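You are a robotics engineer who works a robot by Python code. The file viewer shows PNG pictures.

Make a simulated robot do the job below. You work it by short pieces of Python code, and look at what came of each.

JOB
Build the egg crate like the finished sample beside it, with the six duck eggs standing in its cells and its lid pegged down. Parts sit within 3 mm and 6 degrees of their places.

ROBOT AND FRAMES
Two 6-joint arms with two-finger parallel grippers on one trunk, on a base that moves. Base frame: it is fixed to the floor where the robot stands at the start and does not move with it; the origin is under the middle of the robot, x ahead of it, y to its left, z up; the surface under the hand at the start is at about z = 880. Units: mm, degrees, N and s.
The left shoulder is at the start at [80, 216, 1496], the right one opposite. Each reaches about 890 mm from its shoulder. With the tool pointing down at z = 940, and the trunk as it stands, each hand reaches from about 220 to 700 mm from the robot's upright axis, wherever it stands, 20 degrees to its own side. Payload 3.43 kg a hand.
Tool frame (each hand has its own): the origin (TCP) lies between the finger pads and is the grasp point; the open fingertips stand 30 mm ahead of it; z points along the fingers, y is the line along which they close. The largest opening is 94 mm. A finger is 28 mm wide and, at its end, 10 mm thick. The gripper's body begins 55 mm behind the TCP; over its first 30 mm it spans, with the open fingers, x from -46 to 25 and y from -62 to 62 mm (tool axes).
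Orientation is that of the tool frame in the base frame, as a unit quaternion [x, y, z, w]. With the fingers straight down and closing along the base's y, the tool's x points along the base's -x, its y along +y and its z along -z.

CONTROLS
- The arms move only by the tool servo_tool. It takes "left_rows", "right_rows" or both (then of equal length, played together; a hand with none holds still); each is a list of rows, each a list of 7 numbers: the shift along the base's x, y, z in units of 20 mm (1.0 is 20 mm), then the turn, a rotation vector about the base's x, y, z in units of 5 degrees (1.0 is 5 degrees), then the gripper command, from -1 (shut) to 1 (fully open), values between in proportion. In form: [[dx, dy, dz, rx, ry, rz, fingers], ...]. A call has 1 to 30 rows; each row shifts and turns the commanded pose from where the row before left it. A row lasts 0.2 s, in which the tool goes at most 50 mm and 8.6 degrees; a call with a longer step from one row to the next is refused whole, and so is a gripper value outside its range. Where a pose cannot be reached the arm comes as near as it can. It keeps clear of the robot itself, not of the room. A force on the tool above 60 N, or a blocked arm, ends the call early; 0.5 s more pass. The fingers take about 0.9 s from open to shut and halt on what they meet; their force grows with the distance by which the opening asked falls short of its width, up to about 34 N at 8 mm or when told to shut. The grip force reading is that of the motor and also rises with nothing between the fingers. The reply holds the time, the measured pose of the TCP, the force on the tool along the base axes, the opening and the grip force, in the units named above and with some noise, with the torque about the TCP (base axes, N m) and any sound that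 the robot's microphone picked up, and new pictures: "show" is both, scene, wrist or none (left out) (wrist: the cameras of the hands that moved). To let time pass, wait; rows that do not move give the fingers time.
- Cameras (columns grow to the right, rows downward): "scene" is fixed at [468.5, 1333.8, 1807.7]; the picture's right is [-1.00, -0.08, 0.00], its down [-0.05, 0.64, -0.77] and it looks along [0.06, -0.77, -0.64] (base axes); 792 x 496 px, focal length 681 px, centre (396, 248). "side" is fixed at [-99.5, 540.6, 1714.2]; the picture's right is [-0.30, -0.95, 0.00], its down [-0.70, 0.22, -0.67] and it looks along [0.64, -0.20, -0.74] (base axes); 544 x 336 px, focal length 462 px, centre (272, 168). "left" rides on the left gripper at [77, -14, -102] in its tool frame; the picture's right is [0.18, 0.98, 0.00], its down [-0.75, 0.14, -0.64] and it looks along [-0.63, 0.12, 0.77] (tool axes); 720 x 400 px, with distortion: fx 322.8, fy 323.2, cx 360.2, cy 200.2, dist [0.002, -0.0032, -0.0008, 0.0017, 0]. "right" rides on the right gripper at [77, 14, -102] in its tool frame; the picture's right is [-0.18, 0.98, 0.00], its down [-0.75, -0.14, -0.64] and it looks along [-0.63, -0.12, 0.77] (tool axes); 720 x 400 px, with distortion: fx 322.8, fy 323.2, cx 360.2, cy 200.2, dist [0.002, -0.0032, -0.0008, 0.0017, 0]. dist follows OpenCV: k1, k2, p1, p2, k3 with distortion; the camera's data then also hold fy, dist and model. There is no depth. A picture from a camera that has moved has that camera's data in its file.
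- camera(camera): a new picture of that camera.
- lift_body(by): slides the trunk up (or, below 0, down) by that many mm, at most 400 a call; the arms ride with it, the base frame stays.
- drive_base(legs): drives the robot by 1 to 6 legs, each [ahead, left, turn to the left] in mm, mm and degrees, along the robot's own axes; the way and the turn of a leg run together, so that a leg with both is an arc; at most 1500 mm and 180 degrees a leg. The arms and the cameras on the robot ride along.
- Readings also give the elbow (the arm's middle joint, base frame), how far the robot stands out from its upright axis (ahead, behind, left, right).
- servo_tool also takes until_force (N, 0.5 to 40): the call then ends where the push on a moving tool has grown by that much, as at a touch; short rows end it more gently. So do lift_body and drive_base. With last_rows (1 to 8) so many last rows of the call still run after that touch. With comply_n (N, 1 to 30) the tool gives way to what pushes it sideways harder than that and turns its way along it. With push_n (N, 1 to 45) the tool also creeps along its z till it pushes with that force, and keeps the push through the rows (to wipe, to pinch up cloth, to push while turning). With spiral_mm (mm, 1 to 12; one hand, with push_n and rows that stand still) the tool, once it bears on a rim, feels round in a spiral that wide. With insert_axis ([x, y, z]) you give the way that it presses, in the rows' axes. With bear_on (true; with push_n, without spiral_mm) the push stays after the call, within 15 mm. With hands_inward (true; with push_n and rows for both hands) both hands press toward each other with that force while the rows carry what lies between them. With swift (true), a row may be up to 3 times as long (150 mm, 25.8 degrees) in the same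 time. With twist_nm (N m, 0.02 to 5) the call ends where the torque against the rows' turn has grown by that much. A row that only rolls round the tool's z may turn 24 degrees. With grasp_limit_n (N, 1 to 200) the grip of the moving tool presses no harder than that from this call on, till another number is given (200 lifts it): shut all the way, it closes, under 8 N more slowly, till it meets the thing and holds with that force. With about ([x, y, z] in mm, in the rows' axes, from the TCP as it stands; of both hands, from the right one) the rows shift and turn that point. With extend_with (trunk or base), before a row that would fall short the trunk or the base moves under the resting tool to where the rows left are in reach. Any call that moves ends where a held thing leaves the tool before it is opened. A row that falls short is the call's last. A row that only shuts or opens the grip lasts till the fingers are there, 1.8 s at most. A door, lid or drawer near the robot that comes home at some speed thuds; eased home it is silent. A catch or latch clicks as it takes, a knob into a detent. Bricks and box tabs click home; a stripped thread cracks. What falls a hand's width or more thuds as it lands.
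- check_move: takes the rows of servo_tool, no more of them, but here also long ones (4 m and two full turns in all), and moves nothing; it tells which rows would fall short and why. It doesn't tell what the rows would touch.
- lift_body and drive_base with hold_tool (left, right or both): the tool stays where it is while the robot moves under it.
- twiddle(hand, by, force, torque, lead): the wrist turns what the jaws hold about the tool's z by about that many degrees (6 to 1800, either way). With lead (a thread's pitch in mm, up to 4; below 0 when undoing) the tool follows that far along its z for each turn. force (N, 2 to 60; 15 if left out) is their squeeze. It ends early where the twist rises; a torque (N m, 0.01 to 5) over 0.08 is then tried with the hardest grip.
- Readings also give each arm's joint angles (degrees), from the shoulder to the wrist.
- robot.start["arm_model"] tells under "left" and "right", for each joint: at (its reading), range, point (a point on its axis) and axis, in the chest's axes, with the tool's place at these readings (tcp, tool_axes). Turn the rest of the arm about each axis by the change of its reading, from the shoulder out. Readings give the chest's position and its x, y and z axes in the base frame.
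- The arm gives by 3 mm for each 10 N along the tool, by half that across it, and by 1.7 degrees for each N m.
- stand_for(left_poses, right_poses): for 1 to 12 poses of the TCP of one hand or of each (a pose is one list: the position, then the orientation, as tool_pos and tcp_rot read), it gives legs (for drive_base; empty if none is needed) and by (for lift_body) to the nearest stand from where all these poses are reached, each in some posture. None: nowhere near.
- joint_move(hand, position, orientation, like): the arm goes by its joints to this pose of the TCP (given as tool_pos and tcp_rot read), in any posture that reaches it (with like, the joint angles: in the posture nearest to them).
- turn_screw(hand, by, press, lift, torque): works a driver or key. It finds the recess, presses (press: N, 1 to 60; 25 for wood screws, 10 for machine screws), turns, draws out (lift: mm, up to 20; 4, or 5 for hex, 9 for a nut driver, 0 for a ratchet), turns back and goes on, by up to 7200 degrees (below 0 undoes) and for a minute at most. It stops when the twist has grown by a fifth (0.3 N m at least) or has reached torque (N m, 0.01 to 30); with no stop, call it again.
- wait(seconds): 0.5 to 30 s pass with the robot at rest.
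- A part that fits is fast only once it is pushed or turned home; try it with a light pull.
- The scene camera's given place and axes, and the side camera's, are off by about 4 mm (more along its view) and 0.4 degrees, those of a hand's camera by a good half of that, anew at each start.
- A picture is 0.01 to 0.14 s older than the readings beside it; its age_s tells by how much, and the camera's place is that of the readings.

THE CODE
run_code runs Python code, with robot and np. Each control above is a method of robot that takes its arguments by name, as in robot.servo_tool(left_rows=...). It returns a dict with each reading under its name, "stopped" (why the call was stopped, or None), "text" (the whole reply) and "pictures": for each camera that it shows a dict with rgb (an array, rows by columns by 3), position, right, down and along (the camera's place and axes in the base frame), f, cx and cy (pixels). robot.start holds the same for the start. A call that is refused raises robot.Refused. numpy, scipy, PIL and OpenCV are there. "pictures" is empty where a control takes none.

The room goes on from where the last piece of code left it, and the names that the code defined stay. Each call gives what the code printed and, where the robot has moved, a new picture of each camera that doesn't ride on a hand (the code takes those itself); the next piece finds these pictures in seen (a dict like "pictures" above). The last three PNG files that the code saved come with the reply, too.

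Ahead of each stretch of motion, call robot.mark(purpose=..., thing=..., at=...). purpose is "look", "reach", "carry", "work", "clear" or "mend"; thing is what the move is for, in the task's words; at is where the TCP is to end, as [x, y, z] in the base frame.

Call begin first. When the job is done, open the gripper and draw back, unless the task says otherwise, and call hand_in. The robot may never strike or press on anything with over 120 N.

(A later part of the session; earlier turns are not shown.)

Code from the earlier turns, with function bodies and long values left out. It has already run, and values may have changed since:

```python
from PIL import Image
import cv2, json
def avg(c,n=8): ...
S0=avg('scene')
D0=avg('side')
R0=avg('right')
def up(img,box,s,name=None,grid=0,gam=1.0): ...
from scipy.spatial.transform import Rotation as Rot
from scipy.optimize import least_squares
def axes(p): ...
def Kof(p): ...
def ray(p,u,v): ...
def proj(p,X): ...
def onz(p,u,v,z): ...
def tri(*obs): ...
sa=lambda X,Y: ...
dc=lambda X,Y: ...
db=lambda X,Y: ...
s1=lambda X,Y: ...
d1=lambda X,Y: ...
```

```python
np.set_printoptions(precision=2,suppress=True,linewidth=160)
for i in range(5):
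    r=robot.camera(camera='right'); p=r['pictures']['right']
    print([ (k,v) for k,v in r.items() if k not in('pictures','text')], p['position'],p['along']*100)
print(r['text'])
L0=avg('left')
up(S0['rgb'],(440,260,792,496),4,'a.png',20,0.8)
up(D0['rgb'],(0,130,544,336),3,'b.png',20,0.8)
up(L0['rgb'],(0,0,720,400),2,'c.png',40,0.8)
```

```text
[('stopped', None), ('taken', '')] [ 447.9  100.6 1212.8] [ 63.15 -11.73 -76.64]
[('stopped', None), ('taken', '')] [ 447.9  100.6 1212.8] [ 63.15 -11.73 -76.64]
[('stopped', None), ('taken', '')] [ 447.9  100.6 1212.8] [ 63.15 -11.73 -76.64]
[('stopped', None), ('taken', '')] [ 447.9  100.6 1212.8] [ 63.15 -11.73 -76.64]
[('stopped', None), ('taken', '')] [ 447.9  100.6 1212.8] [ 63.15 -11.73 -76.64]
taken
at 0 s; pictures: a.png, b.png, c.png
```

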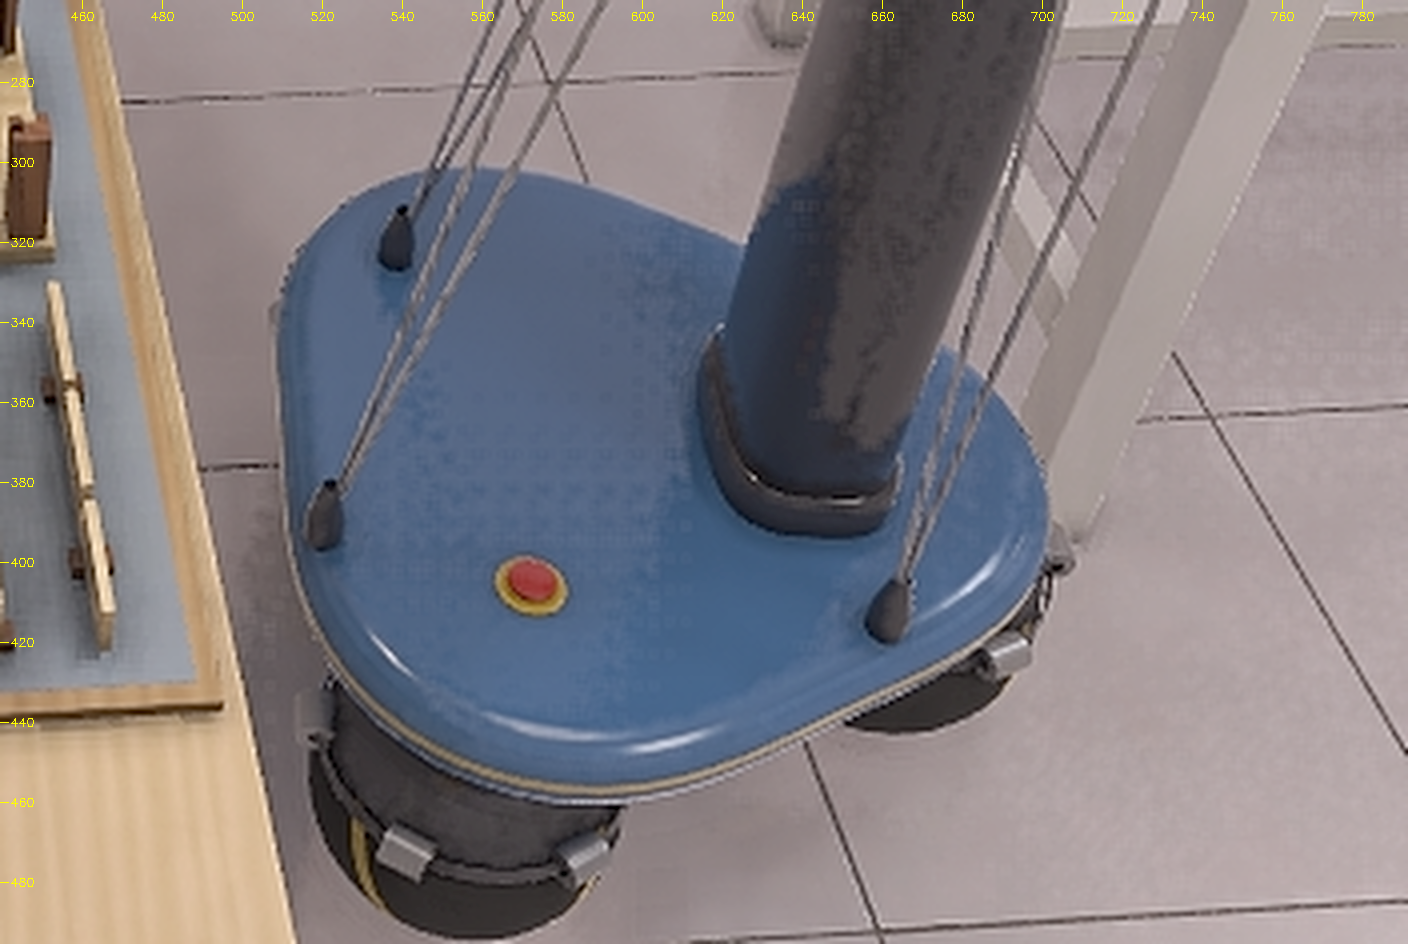

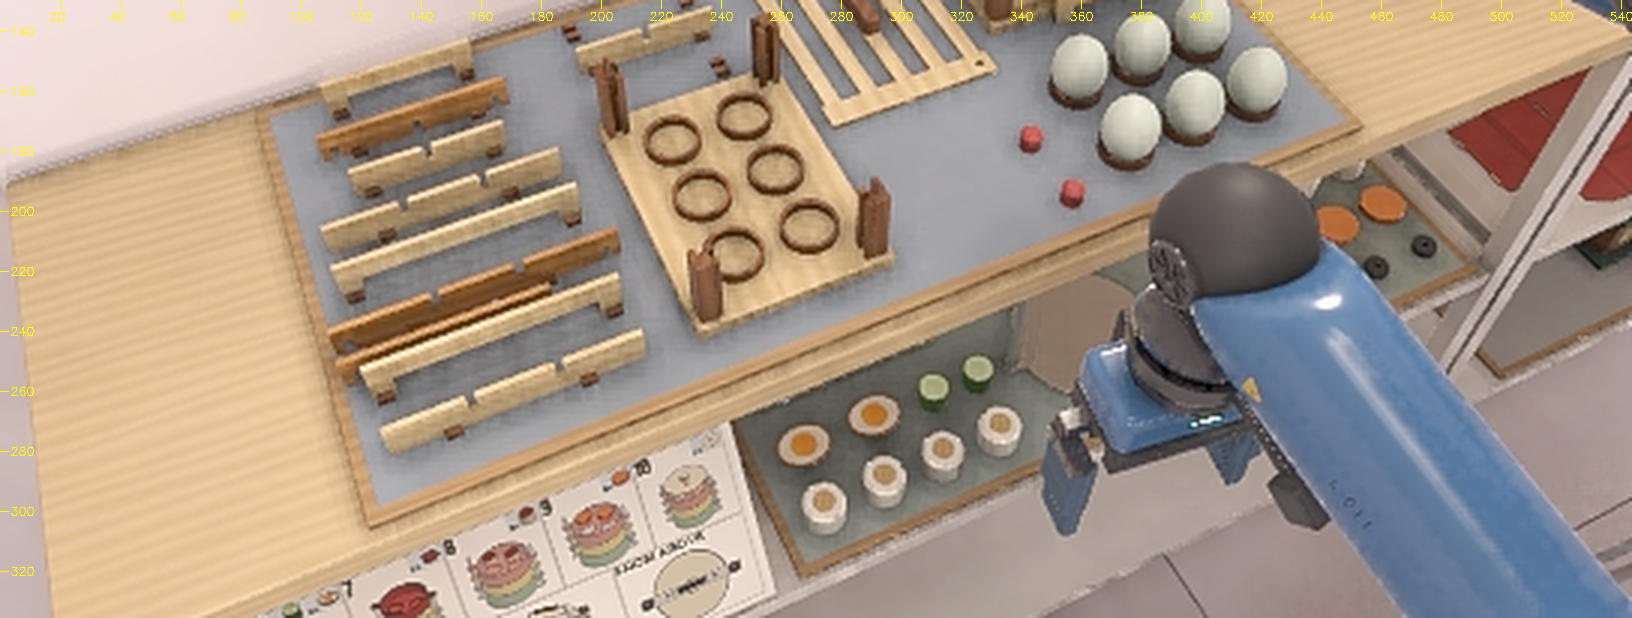

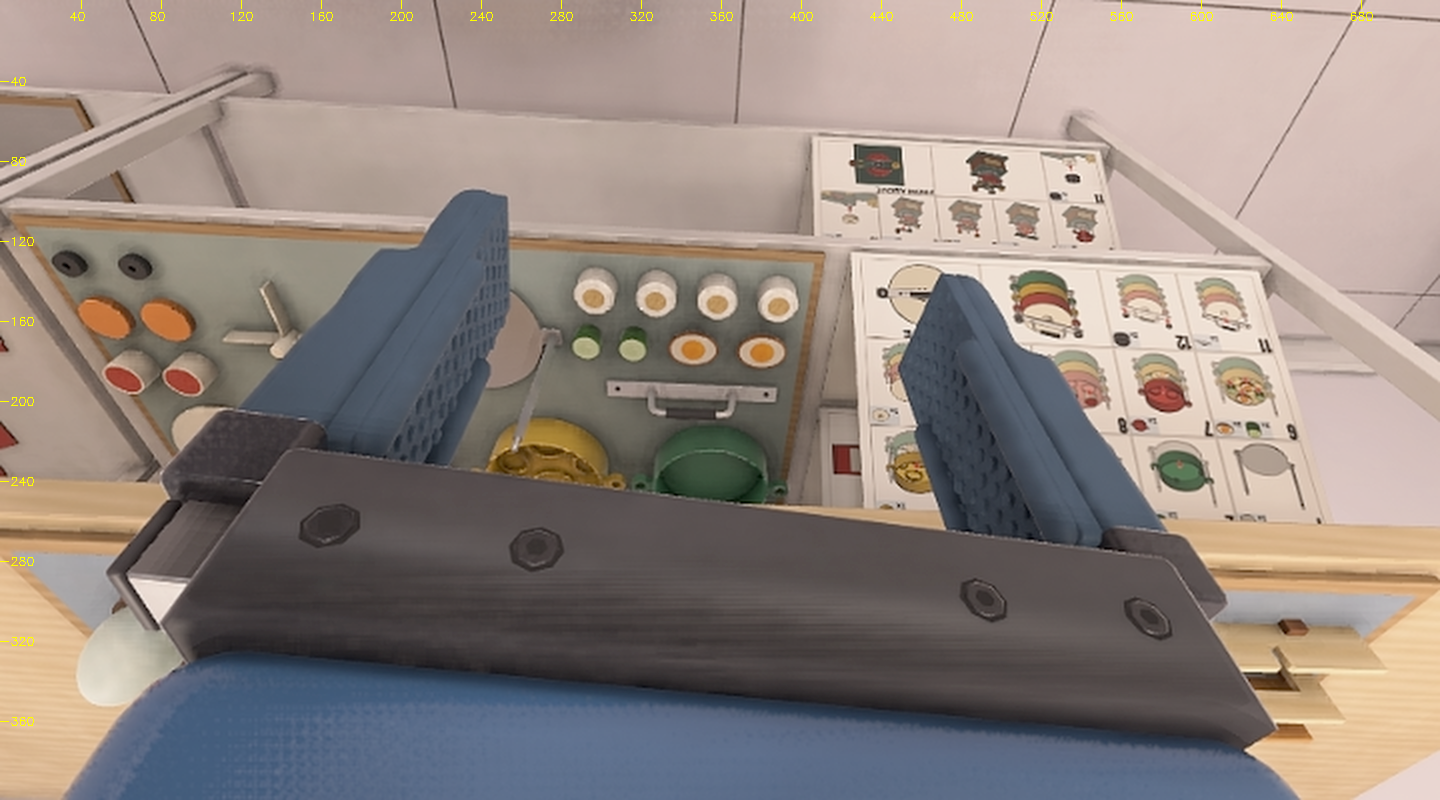

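```python
A=np.radians(8.0); U=np.array([np.cos(A),np.sin(A),0]); V=np.array([-np.sin(A),np.cos(A),0]); Z=np.array([0,0,1.])
uv=lambda X:np.array([np.dot(X,U),np.dot(X,V),X[2]])
W=lambda u,v,z:u*U+v*V+z*Z
print('bench edge',uv(onz(S0,514,496,885)),uv(onz(S0,462,260,885)), uv(onz(D0,70,335,885)),uv(onz(D0,544,143,885)))
print('wall edge',uv(onz(D0,5,190,885)),uv(onz(S0,236,490,885)))
print('legs',uv(onz(L0,125,36,0)),uv(onz(L0,540,57,0)))
print('rear furniture leg',onz(S0,708,395,0),'top corner',onz(S0,762,190,750))
for z in (250,300): print('robot front',onz(S0,509,340,z),onz(S0,590,458,z))
print('wheel',onz(S0,517,450,90))
def Rtool(yaw,tilt=None):
    return Rot.from_euler('z',yaw,degrees=True)*Rot.from_quat([0,1,0,0])
def pose(u,v,z,yaw): return list(W(u,v,z))+list(Rtool(8+yaw).as_quat())
lp=[pose(809,518,945,-90),pose(809,518,1060,-90),pose(498,518,940,-90),pose(498,518,1060,-90),pose(769,325,940,-90),pose(596,257,945,0),pose(596,377,945,0),pose(506,317,1050,-90),pose(686,317,1050,-90)]
rp=[pose(650,-56,945,90),pose(510,-88,950,0),pose(729,149,940,0),pose(655,347,960,0),pose(655,347,1060,0),pose(690,380,1010,0),pose(487,92,930,0)]
print(robot.stand_for(left_poses=lp,right_poses=rp))
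print(robot.stand_for(left_poses=lp))
```

```text
bench edge [443.05 729.56 885.  ] [447.23 196.17 885.  ] [445.13 734.21 885.  ] [ 435.72 -441.53  885.  ]
wall edge [864.14 813.68 885.  ] [852.87 694.61 885.  ]
legs [ 449.32 -518.88    0.  ] [451.67 801.96   0.  ]
rear furniture leg [-445.51 -157.4     0.  ] top corner [-399.53 -254.85  750.  ]
robot front [ 233.64 -118.52  250.  ] [ 43.35 281.79 250.  ]
robot front [241.18 -71.9  300.  ] [ 57.   315.56 300.  ]
wheel [207.44 163.39  90.  ]
{'stopped': None, 'text': 'legs: None\nby: None', 'legs': None, 'by': None, 'pictures': {}}
{'stopped': None, 'text': 'legs: None\nby: None', 'legs': None, 'by': None, 'pictures': {}}
at 0 s; pictures: scene, side
```

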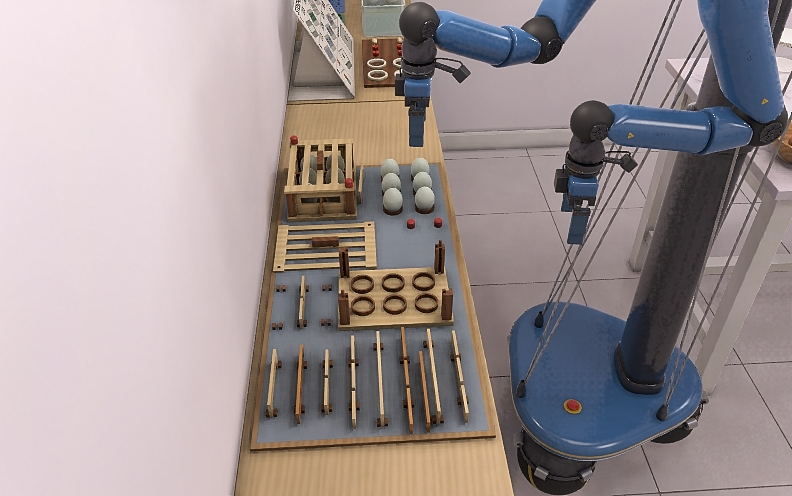

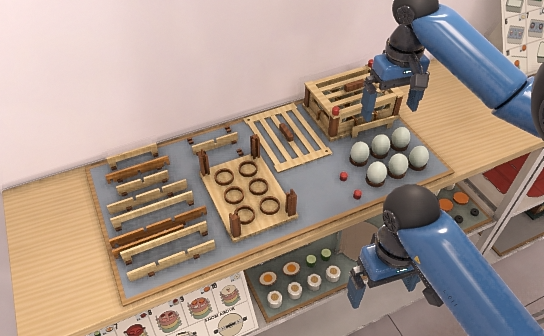

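```python
up(S0['rgb'],(215,330,335,496),7,'a.png',10,0.8)
up(D0['rgb'],(0,110,200,220),7,'b.png',10,0.8)
up(R0['rgb'],(480,0,720,400),3,'c.png',20,0.8)
AM=robot.start['arm_model']
def fk(side,q):
    m=AM[side]; R=np.eye(3); t=np.zeros(3); pts=[]
    for i in range(7):
        a=np.array(m['axis'][i]); p=np.array(m['point'][i]); pts.append(R@p+t)
        if np.linalg.norm(a)<0.5: continue
        Ri=Rot.from_rotvec(a/np.linalg.norm(a)*np.radians(q[i]-m['at'][i])).as_matrix()
        t=R@(p-Ri@p)+t; R=R@Ri
    return R@np.array(m['tcp'])+t, R@np.array(m['tool_axes']).T, pts
def ik(side,pos,Rm,q0=None):
    m=AM[side]; idx=[0,1,3,4,5,6]; rg=np.array(m['range'])[idx]
    q0=np.array(m['at'] if q0 is None else q0,float)
    def f(x):
        q=np.zeros(7); q[idx]=x; p,R,_=fk(side,q)
        return np.r_[p-pos,200*Rot.from_matrix(R@Rm.T).as_rotvec()]
    s=least_squares(f,np.clip(q0[idx],rg[:,0]+.1,rg[:,1]-.1),bounds=(rg[:,0],rg[:,1]))
    q=np.zeros(7); q[idx]=s.x; return q,np.linalg.norm(s.fun)
def test(bu,bv,cz,side,ps):
    for (u,v,z,yaw) in ps:
        q,e=ik(side,np.array([u-bu,v-bv,z-cz]),Rtool(yaw).as_matrix())
        el=fk(side,q)[2][3]+[bu,bv,cz]
        print(side,(u,v,z,yaw),q.round(0),round(e,1),el.round(0))
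LP=[(809,518,945,-90),(809,518,1060,-90),(498,518,940,-90),(498,518,1060,-90),(769,325,940,-90),(596,257,945,0),(596,377,945,0),(506,317,1050,-90),(686,317,945,-90),(686,317,1050,-90)]
RP=[(650,-56,945,90),(510,-88,950,0),(729,149,940,0),(655,347,960,0),(655,347,1060,0),(690,380,1010,0),(487,92,930,0)]
test(130,240,1400,'left',LP); test(130,240,1400,'right',RP)
```

```text
left (809, 518, 945, -90) [  6.  45.   0.  48.   0. -93. -96.] 0.0 [ 492.  485. 1171.]
left (809, 518, 1060, -90) [   6.   48.    0.   64.    0. -111.  -96.] 0.0 [ 501.  486. 1184.]
left (498, 518, 940, -90) [  12.   -7.    0.  124.    0. -115. -102.] 4.6 [ 200.  453. 1036.]
left (498, 518, 1060, -90) [  12.  -10.    0.  142.    0. -115. -102.] 68.4 [ 182.  449. 1037.]
left (769, 325, 940, -90) [-13.  38.   0.  59.   0. -98. -77.] 0.0 [ 458.  398. 1140.]
left (596, 257, 945, 0) [ -27.   15.    0.   98.    0. -113.   27.] 0.0 [ 323.  397. 1059.]
left (596, 377, 945, 0) [ -12.    9.    0.  107.    0. -115.   12.] 1.2 [ 298.  438. 1047.]
left (506, 317, 1050, -90) [ -25.   -5.    0.  135.    0. -115.  -65.] 63.6 [ 217.  452. 1036.]
left (686, 317, 945, -90) [ -16.   24.    0.   84.    0. -108.  -74.] 0.0 [ 385.  404. 1085.]
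left (686, 317, 1050, -90) [ -16.   26.    0.   97.    0. -115.  -74.] 36.3 [ 396.  401. 1092.]
right (650, -56, 945, 90) [  10.   17.    0.   96.   -0. -112. -100.] 0.0 [ 347.   -1. 1064.]
right (510, -88, 950, 0) [  21.   -4.    0.  121.   -0. -115.  -21.] 9.9 [ 222.   20. 1036.]
right (729, 149, 940, 0) [ -14.   31.    0.   73.   -0. -103.   14.] 0.0 [ 420.   75. 1107.]
right (655, 347, 960, 0) [ -36.   34.    0.   71.   -0. -105.   36.] 0.0 [ 399.  161. 1120.]
right (655, 347, 1060, 0) [ -36.   38.    0.   81.   -0. -115.   36.] 18.6 [ 413.  171. 1136.]
right (690, 380, 1010, 0) [ -37.   45.    0.   60.   -0. -105.   37.] 0.0 [ 436.  192. 1169.]
right (487, 92, 930, 0) [ -14.   -9.    0.  123.   -0. -115.   14.] 0.0 [ 191.   20. 1036.]
at 0 s; pictures: a.png, b.png, c.png
```

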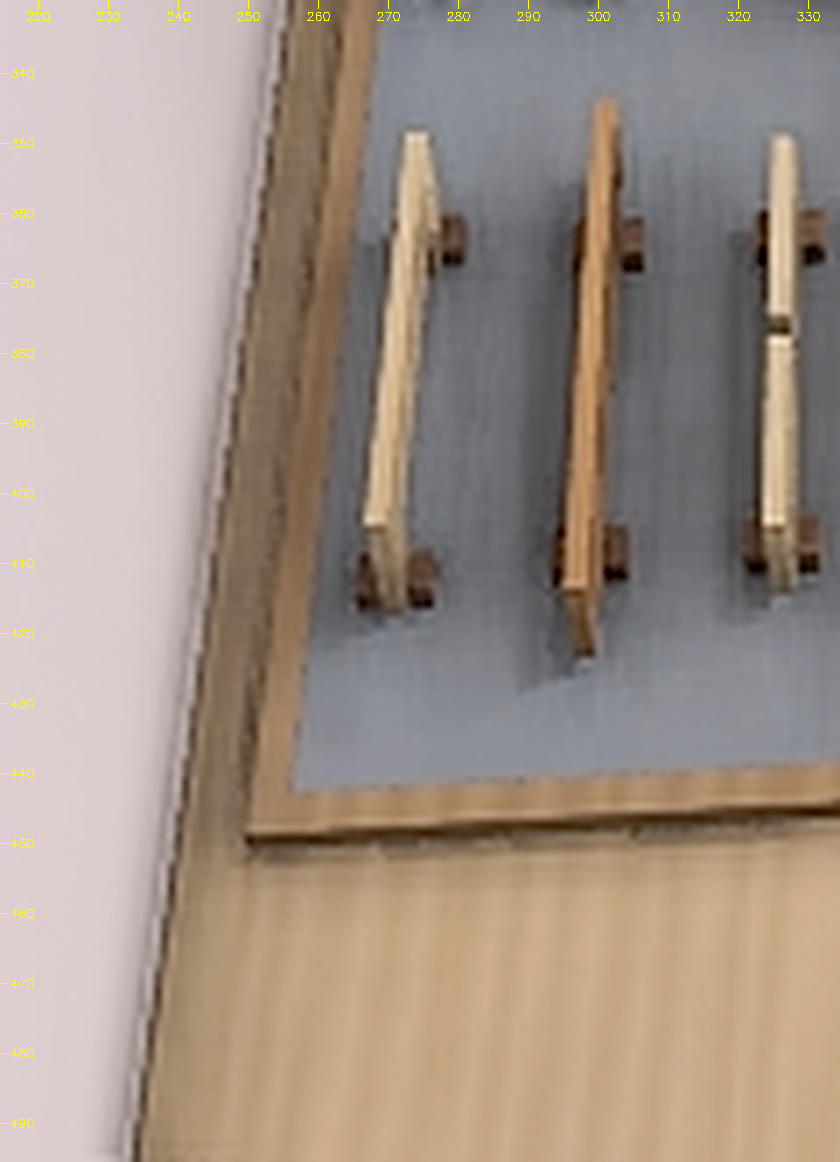

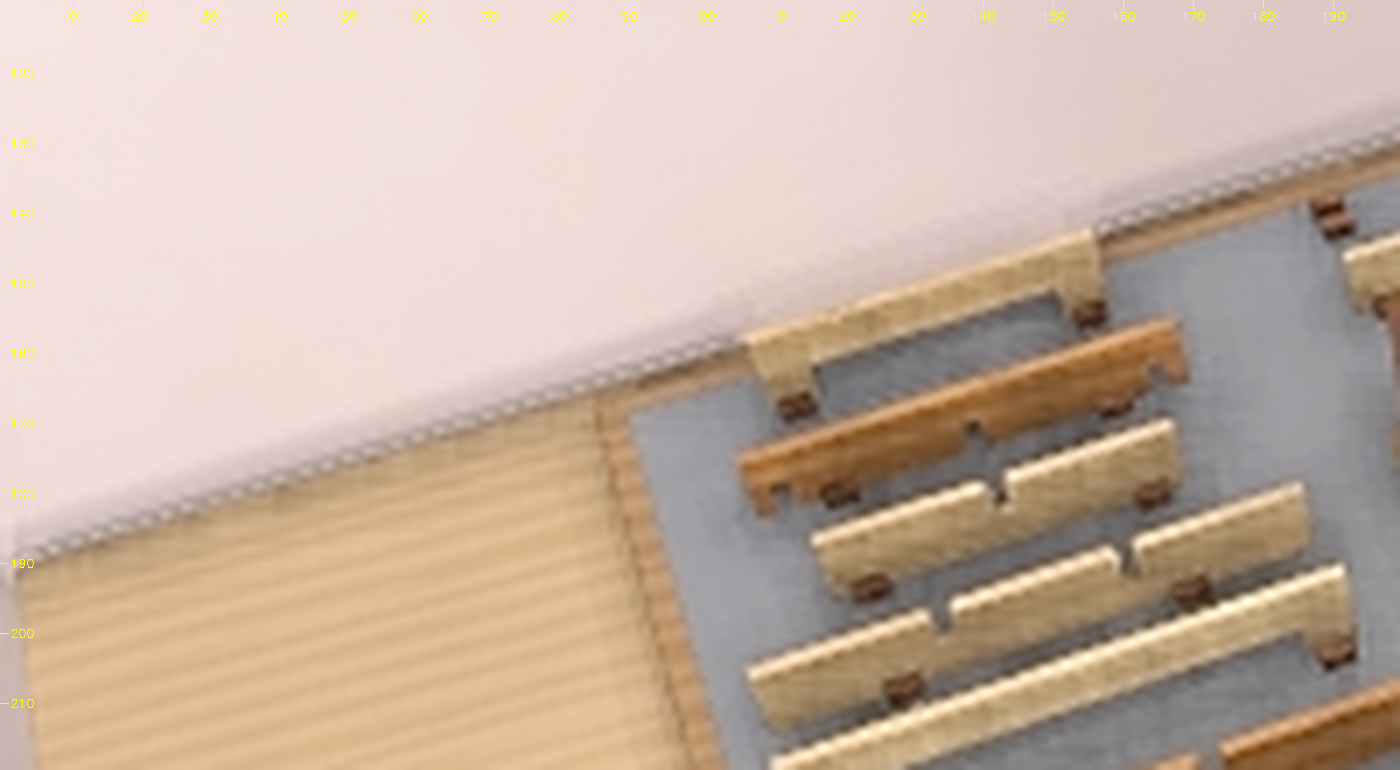

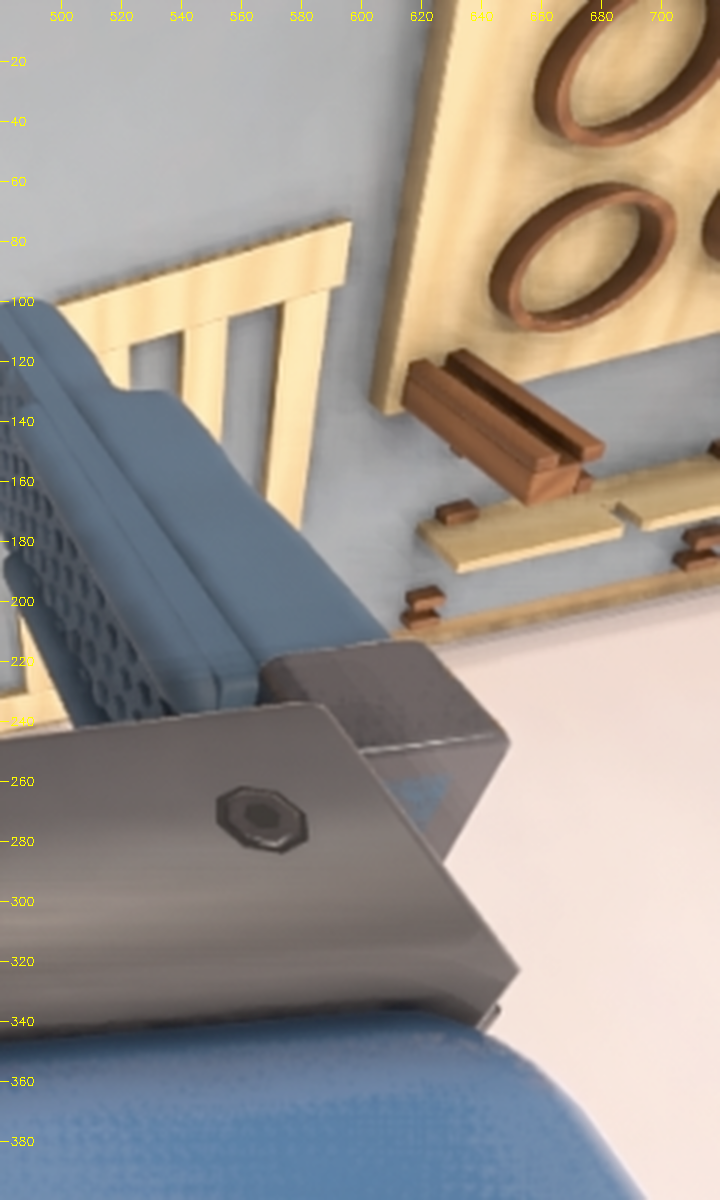

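```python
up(L0['rgb'],(600,100,720,280),7,'a.png',10,0.8)
up(S0['rgb'],(380,0,470,160),7,'b.png',10,0.8)
up(S0['rgb'],(535,90,645,255),7,'c.png',10,0.8)
# camera in tool frame
def toolcam(p,side):
    s=-1 if side=='left' else 1
    q=dict(p); Rt=Rtool(0).as_matrix()
    for k in('right','down','along'): q[k]=Rt.T@np.array(p[k])
    q['position']=np.array([77,14*s,-102.]); return q
LT=toolcam(L0,'left')
for px in [(146,224),(587,279)]: print('body corner',onz(LT,*px,-55))
def onx(p,u,v,x):
    o,d=ray(p,u,v); return o+d*(x-o[0])/d[0]
for px in [(82,312),(639,365),(130,327),(620,374),(35,400),(650,400)]: print('x=25',px,onx(LT,*px,25))
for px in [(660,170),(660,186),(680,186)]: print('skirting',uv(onz(L0,*px,0)),uv(onz(L0,*px,80)))
for z in (880,890,895): print(z,'back edge',uv(onz(S0,215+140/7,330+1140/7,z)),uv(onz(S0,215+287/7,330+5/7,z)),uv(onz(D0,17/7,110+572/7,z)))
```

```text
body corner [ 23.99 -48.37 -55.  ]
body corner [ 24.29  50.72 -55.  ]
x=25 (82, 312) [ 25.   -47.75 -75.24]
x=25 (639, 365) [ 25.    49.02 -75.28]
x=25 (130, 327) [ 25.   -39.97 -76.85]
x=25 (620, 374) [ 25.    43.62 -77.28]
x=25 (35, 400) [ 25.   -45.97 -87.3 ]
x=25 (650, 400) [ 25.    46.67 -81.35]
skirting [ 863.35 1472.56    0.  ] [ 812.33 1380.67   80.  ]
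skirting [ 943.73 1525.58    0.  ] [ 886.87 1429.84   80.  ]
skirting [ 939.82 1611.16    0.  ] [ 883.24 1509.21   80.  ]
880 back edge [854.9  696.18 880.  ] [855.36 366.68 880.  ] [866.53 821.1  880.  ]
890 back edge [852.69 702.21 890.  ] [853.14 376.27 890.  ] [855.86 817.85 890.  ]
895 back edge [851.58 705.22 895.  ] [852.03 381.06 895.  ] [850.53 816.22 895.  ]
at 0 s; pictures: a.png, b.png, c.png
```

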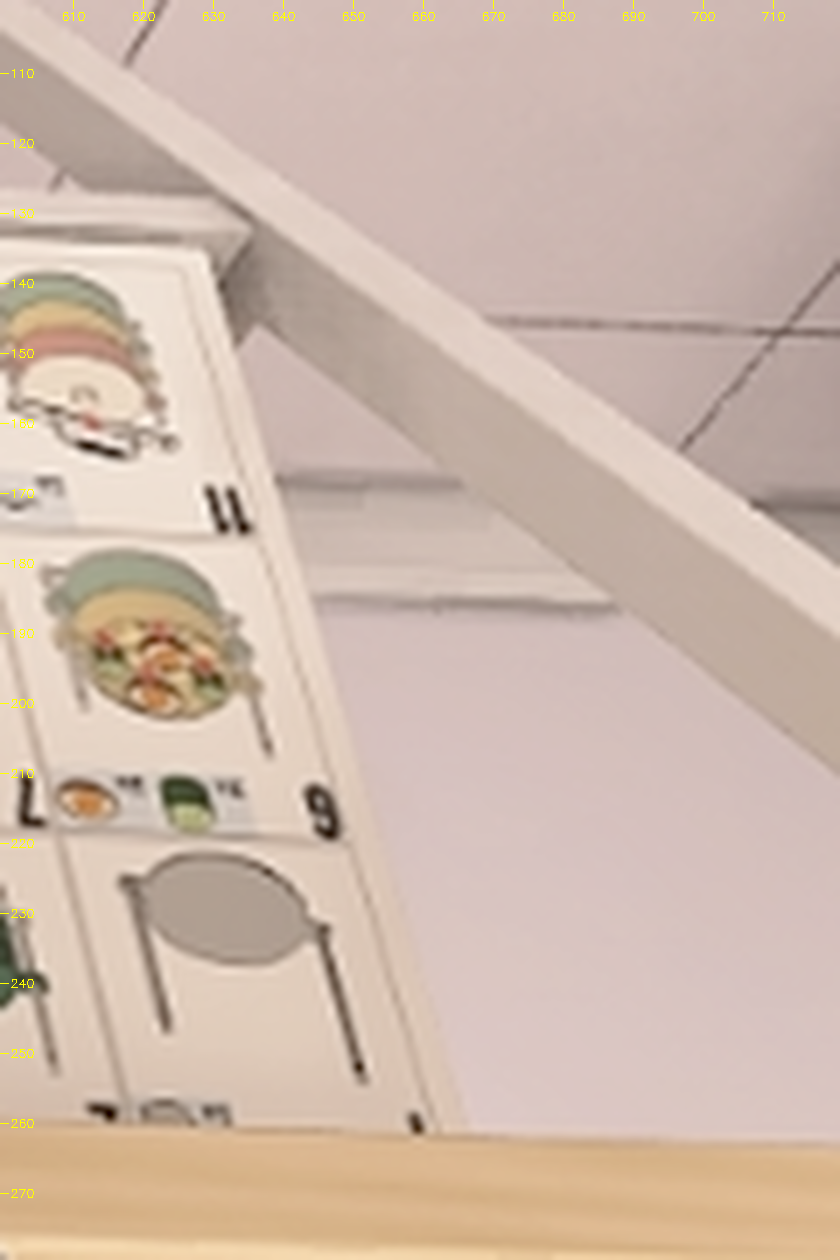

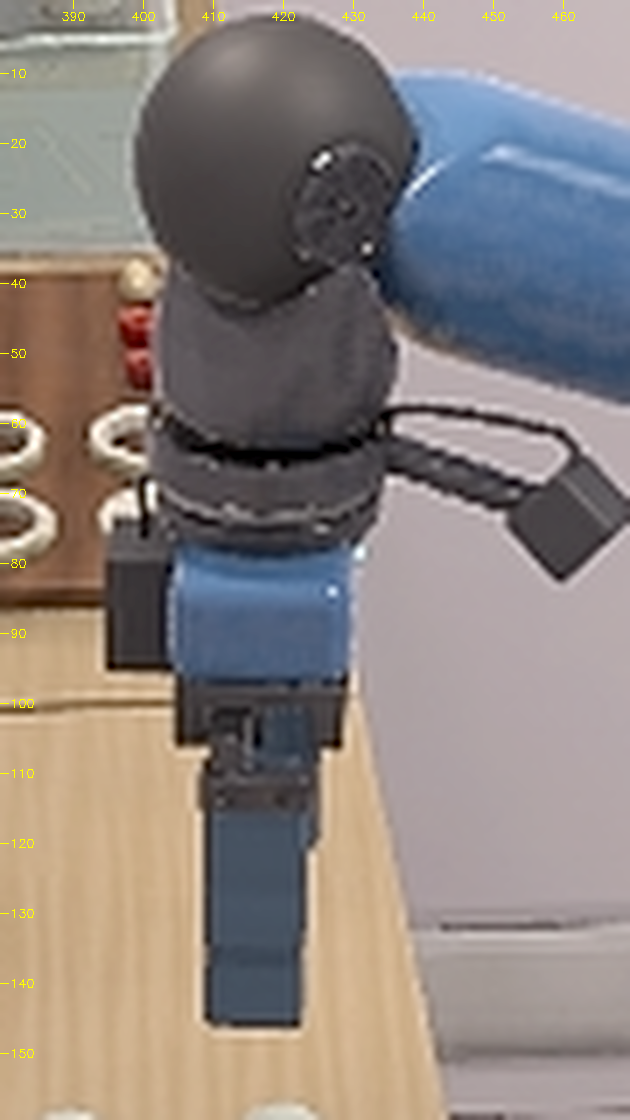

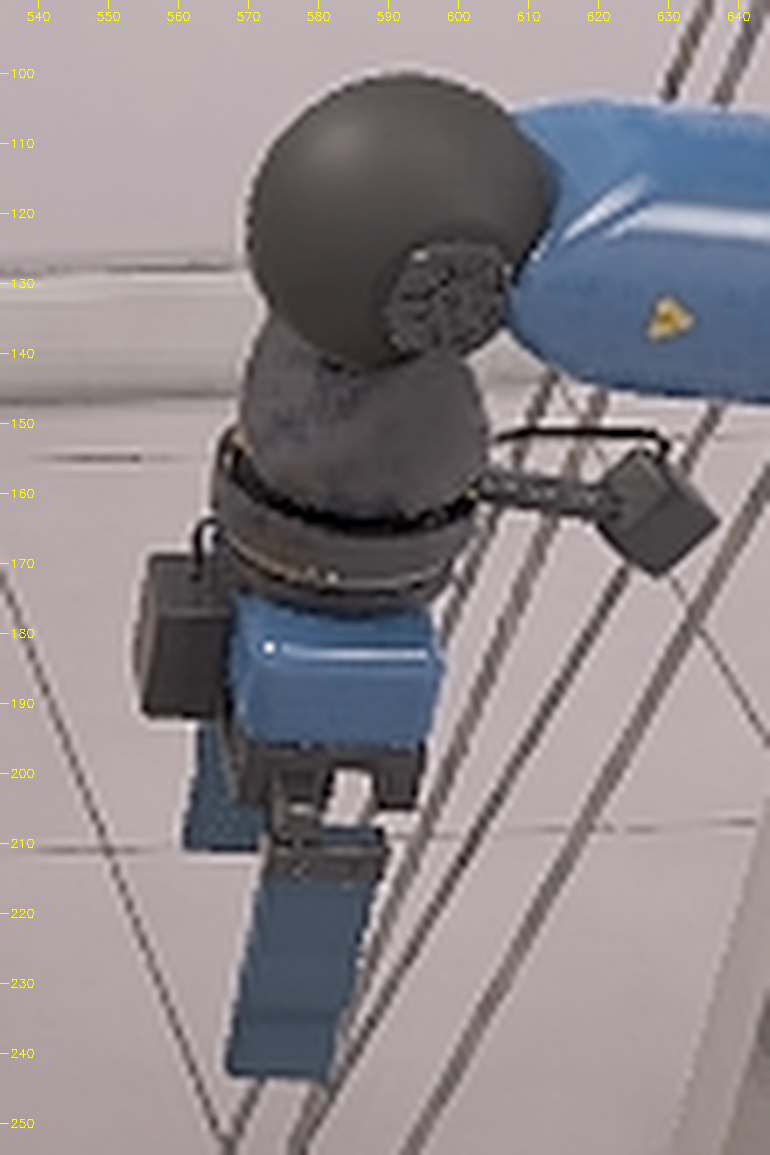

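```python
up(L0['rgb'],(90,80,290,260),6,'a.png',10,0.7)
up(L0['rgb'],(430,120,630,300),6,'b.png',10,0.7)
up(S0['rgb'],(385,320,475,440),10,'c.png',10,0.8)
for px in [(462,192),(490,191),(507,197),(421,247),(385,251),(355,281),(315,338),(243,408),(325,430),(945,276),(975,279),(1017,348),(1045,352),(1165,530),(1100,540),(961,345)]:
    print(px,onx(LT,px[0]/2,px[1]/2,14))
```

```text
(462, 192) [ 14.   -57.81  30.56]
(490, 191) [ 14.   -52.79  33.39]
(507, 197) [ 14.   -48.84  31.94]
(421, 247) [ 14.   -57.55   5.48]
(385, 251) [ 14.   -62.53   2.1 ]
(355, 281) [ 14.   -63.12  -8.66]
(315, 338) [ 14.   -61.99 -24.75]
(243, 408) [ 14.   -63.35 -40.6 ]
(325, 430) [ 14.   -52.68 -42.5 ]
(945, 276) [14.   50.45 30.84]
(975, 279) [14.  58.2 32. ]
(1017, 348) [14.   58.29  4.28]
(1045, 352) [14.   64.44  4.5 ]
(1165, 530) [ 14.    65.   -40.58]
(1100, 540) [ 14.    52.68 -44.2 ]
(961, 345) [14.   45.66  2.  ]
at 0 s; pictures: a.png, b.png, c.png
```

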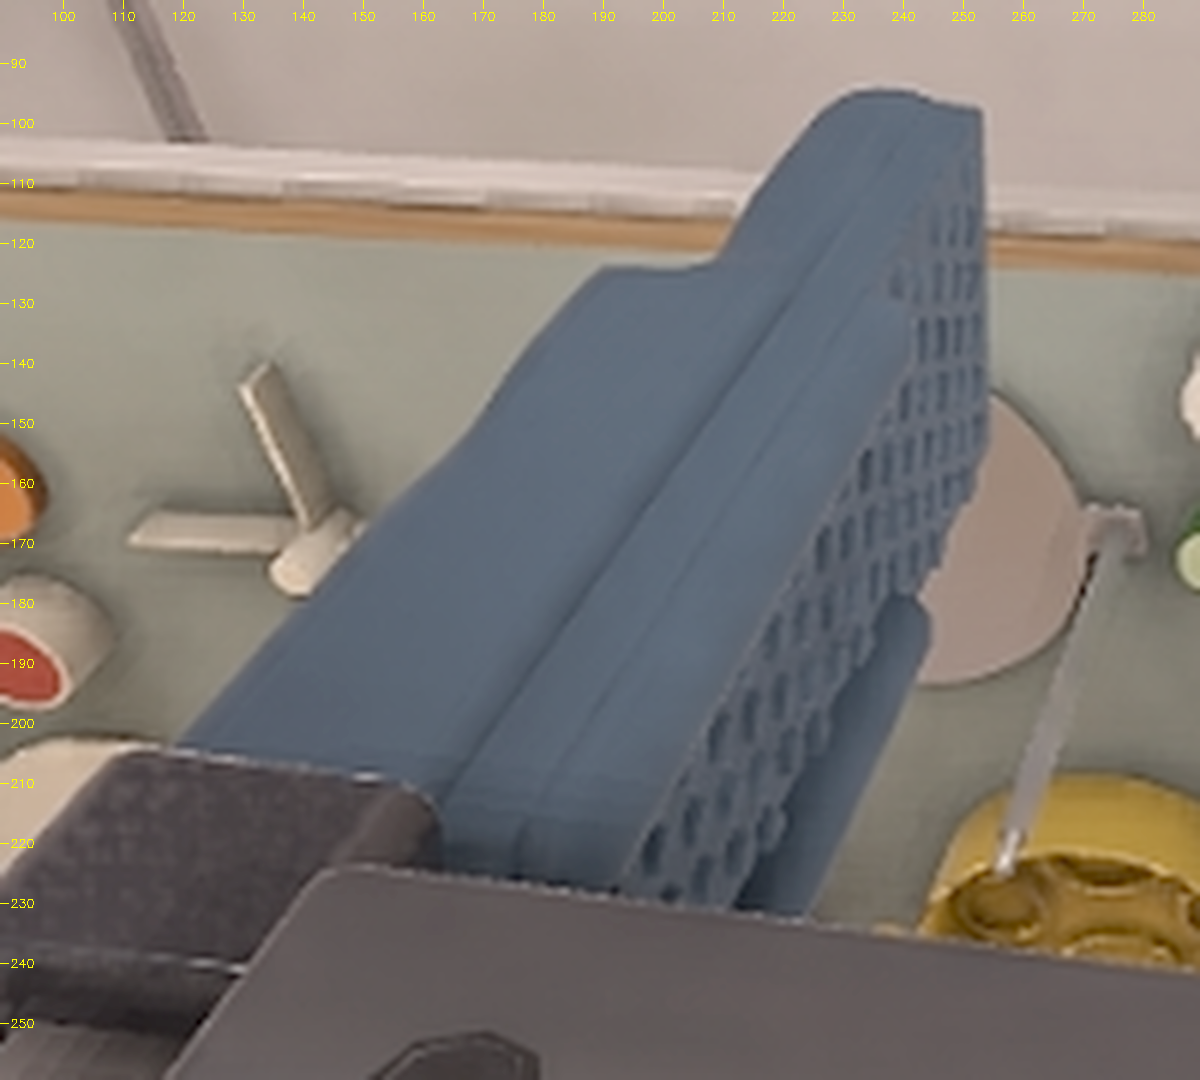

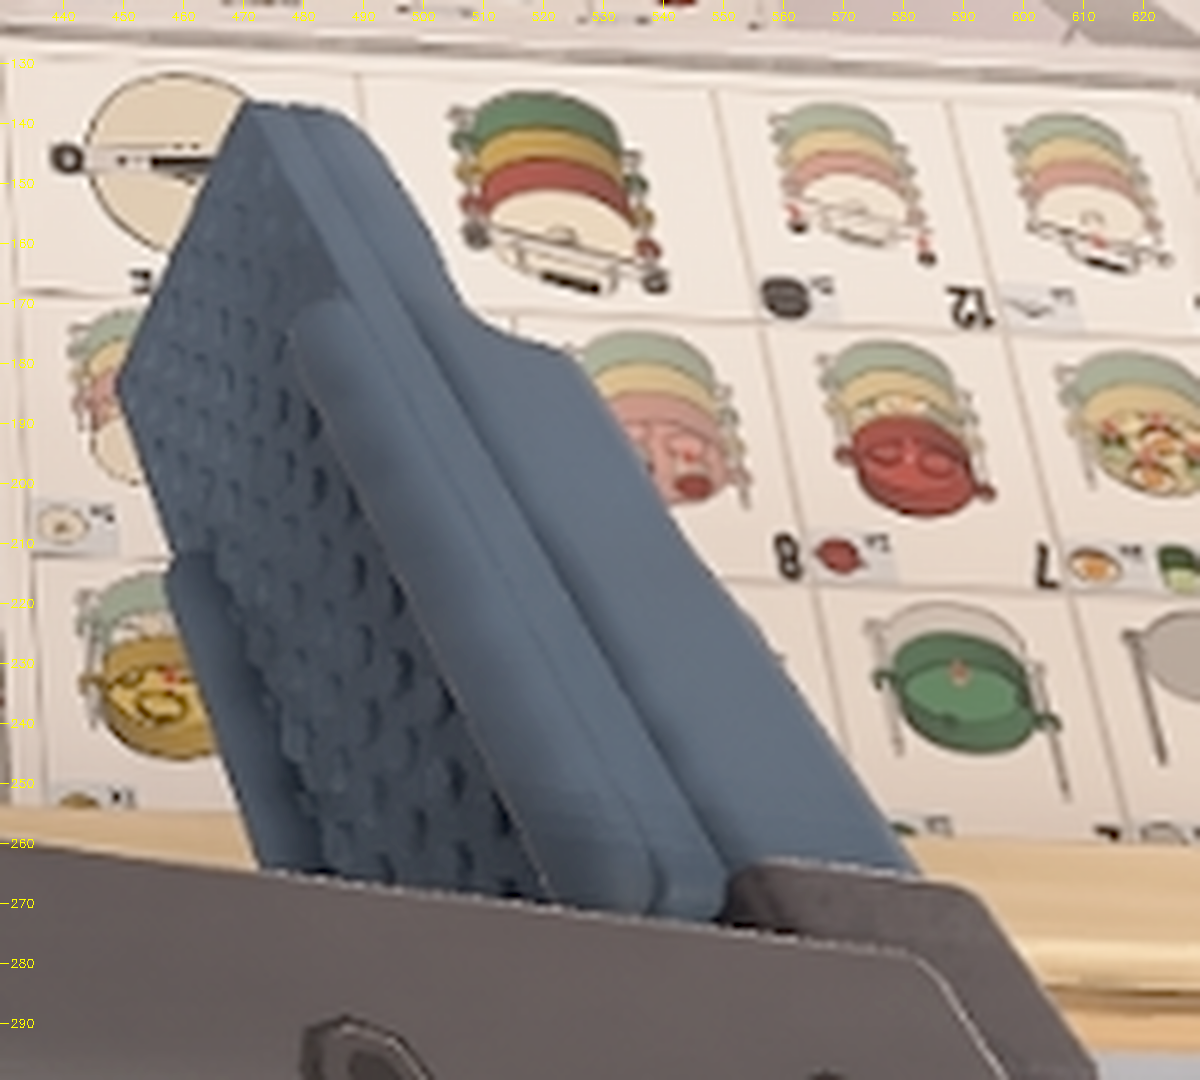

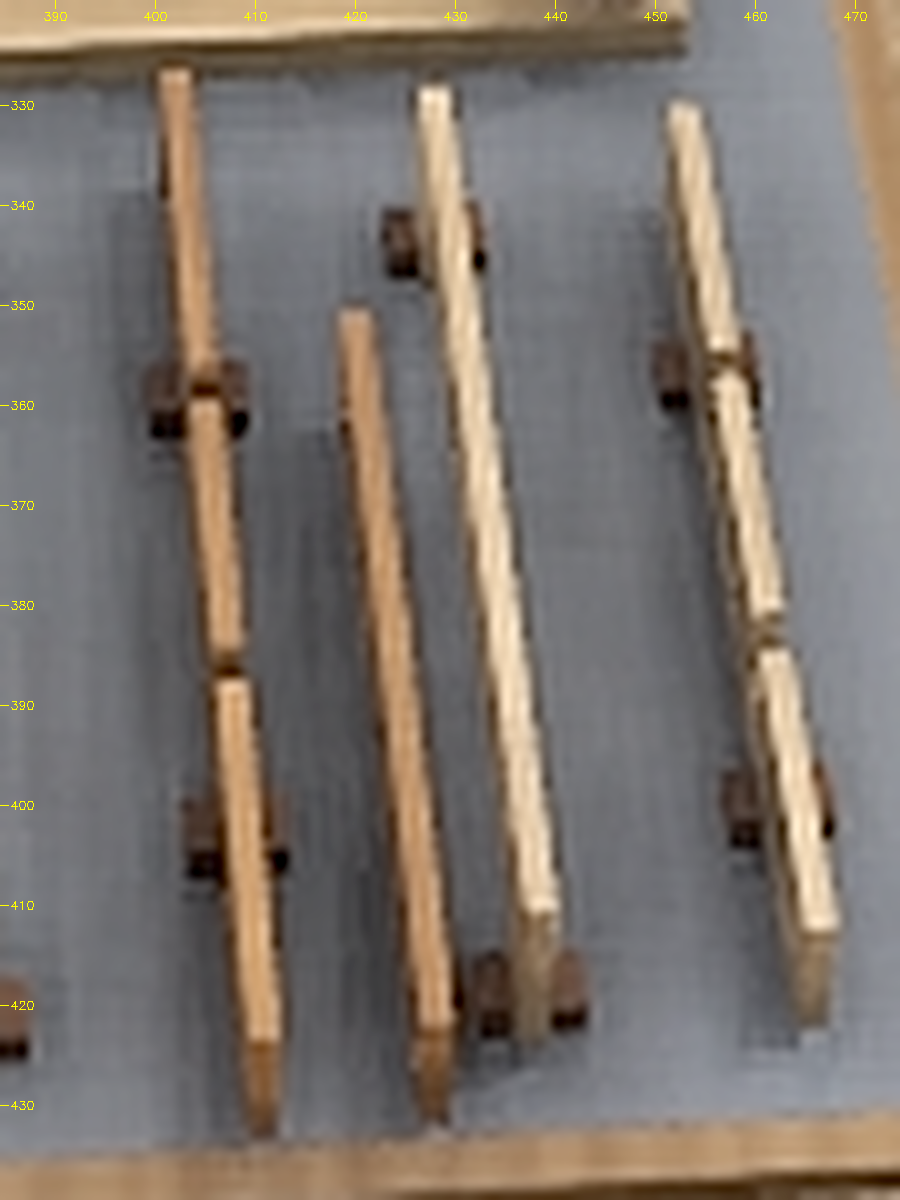

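```python
S0=avg('scene',24); D0=avg('side',24); R0=avg('right',12); L0=avg('left',12)
def brief(r,keys=None):
    print('stopped:',r.get('stopped'),'t',r.get('t'))
    for s in('left','right'):
        if s+'_tool_pos' in r:
            R=Rot.from_quat(r[s+'_tcp_rot'])*Rtool(8).inv()
            print(s,'uvz',uv(np.array(r[s+'_tool_pos'])),'rot',R.as_rotvec(degrees=True),'F',r[s+'_contact_force'],'T',r[s+'_ft_torque'],'open',r[s+'_opening'],'grip',r[s+'_grip_force'])
    for k in r:
        if 'sound' in k or 'hear' in k: print(k,r[k])
robot.mark(purpose='reach',thing='lower side board of the crate',at=list(W(360,486,1000)))
r=robot.drive_base(legs=[[123,259,8]])
print(r['text']); last=r
L1=avg('left',4); R1=avg('right',4)
Image.fromarray(np.vstack([L1['rgb'],R1['rgb']])).save('c.png')
```

```text
t: 2.5
left_tool_pos: [274.4, 539.3, 999.9]
left_tcp_rot: [-0.071, 0.997, -0.001, 0.0]
left_contact_force: [0.2, -0.1, -0.5]
left_ft_torque: [0.01, 0.0, -0.03]
left_opening: 93.9
left_grip_force: 0.1
left_joint angles: [11.7, -37.0, 0.0, 137.4, 0.0, -100.4, -11.7]
left_elbow: [-30.3, 429.6, 1183.8]
right_tool_pos: [608.3, 429.4, 1109.5]
right_tcp_rot: [-0.07, 0.998, -0.001, 0.001]
right_contact_force: [-0.7, -0.3, 0.1]
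right_ft_torque: [-0.01, 0.0, 0.02]
right_opening: 94.2
right_grip_force: 0.1
right_joint angles: [-34.2, 33.9, 0.0, 81.0, 0.0, -114.9, 34.2]
right_elbow: [382.1, 222.0, 1216.5]
trunk travel left (down, up): [-827.0, 13.0]
robot x, y, heading: [101.5, 267.8, 8.2]
stands out: [579.0, 410.0, 379.0, 365.0]
chest position: [103.1, 271.4, 1494.3]
chest axes: [[0.9899, 0.1416, -0.0009], [-0.1416, 0.9899, -0.0018], [0.0007, 0.0019, 1.0]]
at 3 s; pictures: scene, side, c.png
```

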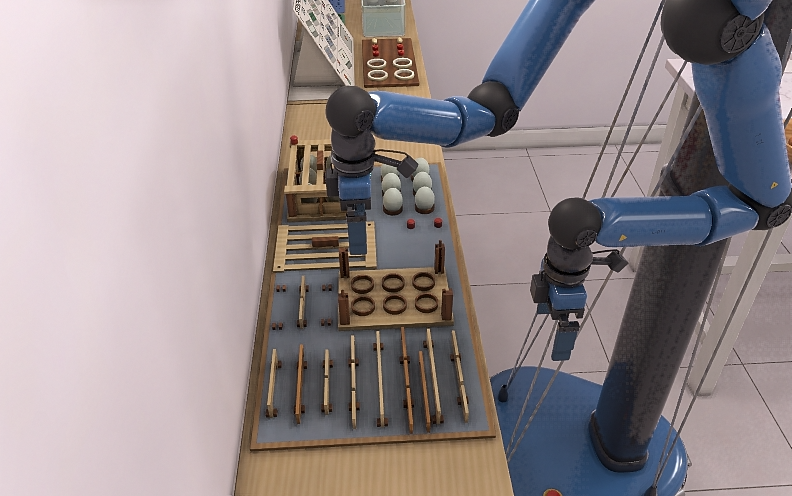

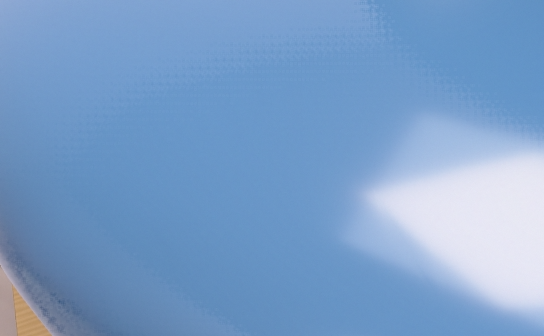

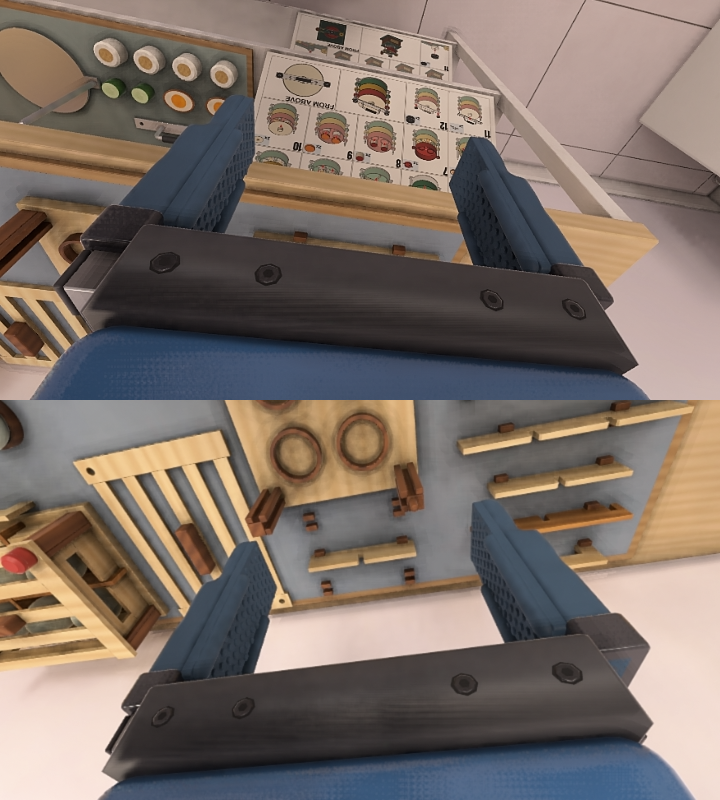

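```python
R1=avg('right',12); L1=avg('left',8)
def tcp_from_cam(p,side):
    s=-1 if side=='left' else 1
    Cm=axes(LT0[side]); Rw=axes(p).T@Cm   # tool axes in base
    return np.array(p['position'])-Rw@np.array([77,14*s,-102.]),Rw
LT0={'left':toolcam(L0,'left'),'right':toolcam(R0,'right')}
for s,p in(('left',L1),('right',R1)):
    t,Rw=tcp_from_cam(p,s); print(s,t,np.array(last[s+'_tool_pos']),(Rot.from_matrix(Rw)*Rtool(8).inv()).as_rotvec(degrees=True))
    Ca=np.array(last['chest axes']).T
    print(Ca@fk(s,last[s+'_joint angles'])[0]+last['chest position'])
up(R1['rgb'],(220,0,440,200),6,'a.png',10,0.8)
up(R1['rgb'],(440,0,720,180),5,'b.png',10,0.8)
up(R1['rgb'],(0,20,240,280),5,'c.png',10,0.8)
```

```text
left [273.34 537.05 999.75] [274.4 539.3 999.9] [-0.03  0.03  0.01]
[274.06 539.46 998.1 ]
right [ 609.18  430.12 1110.09] [ 608.3  429.4 1109.5] [-0.17  0.01  0.05]
[ 609.02  429.82 1108.96]
at 3 s; pictures: a.png, b.png, c.png
```

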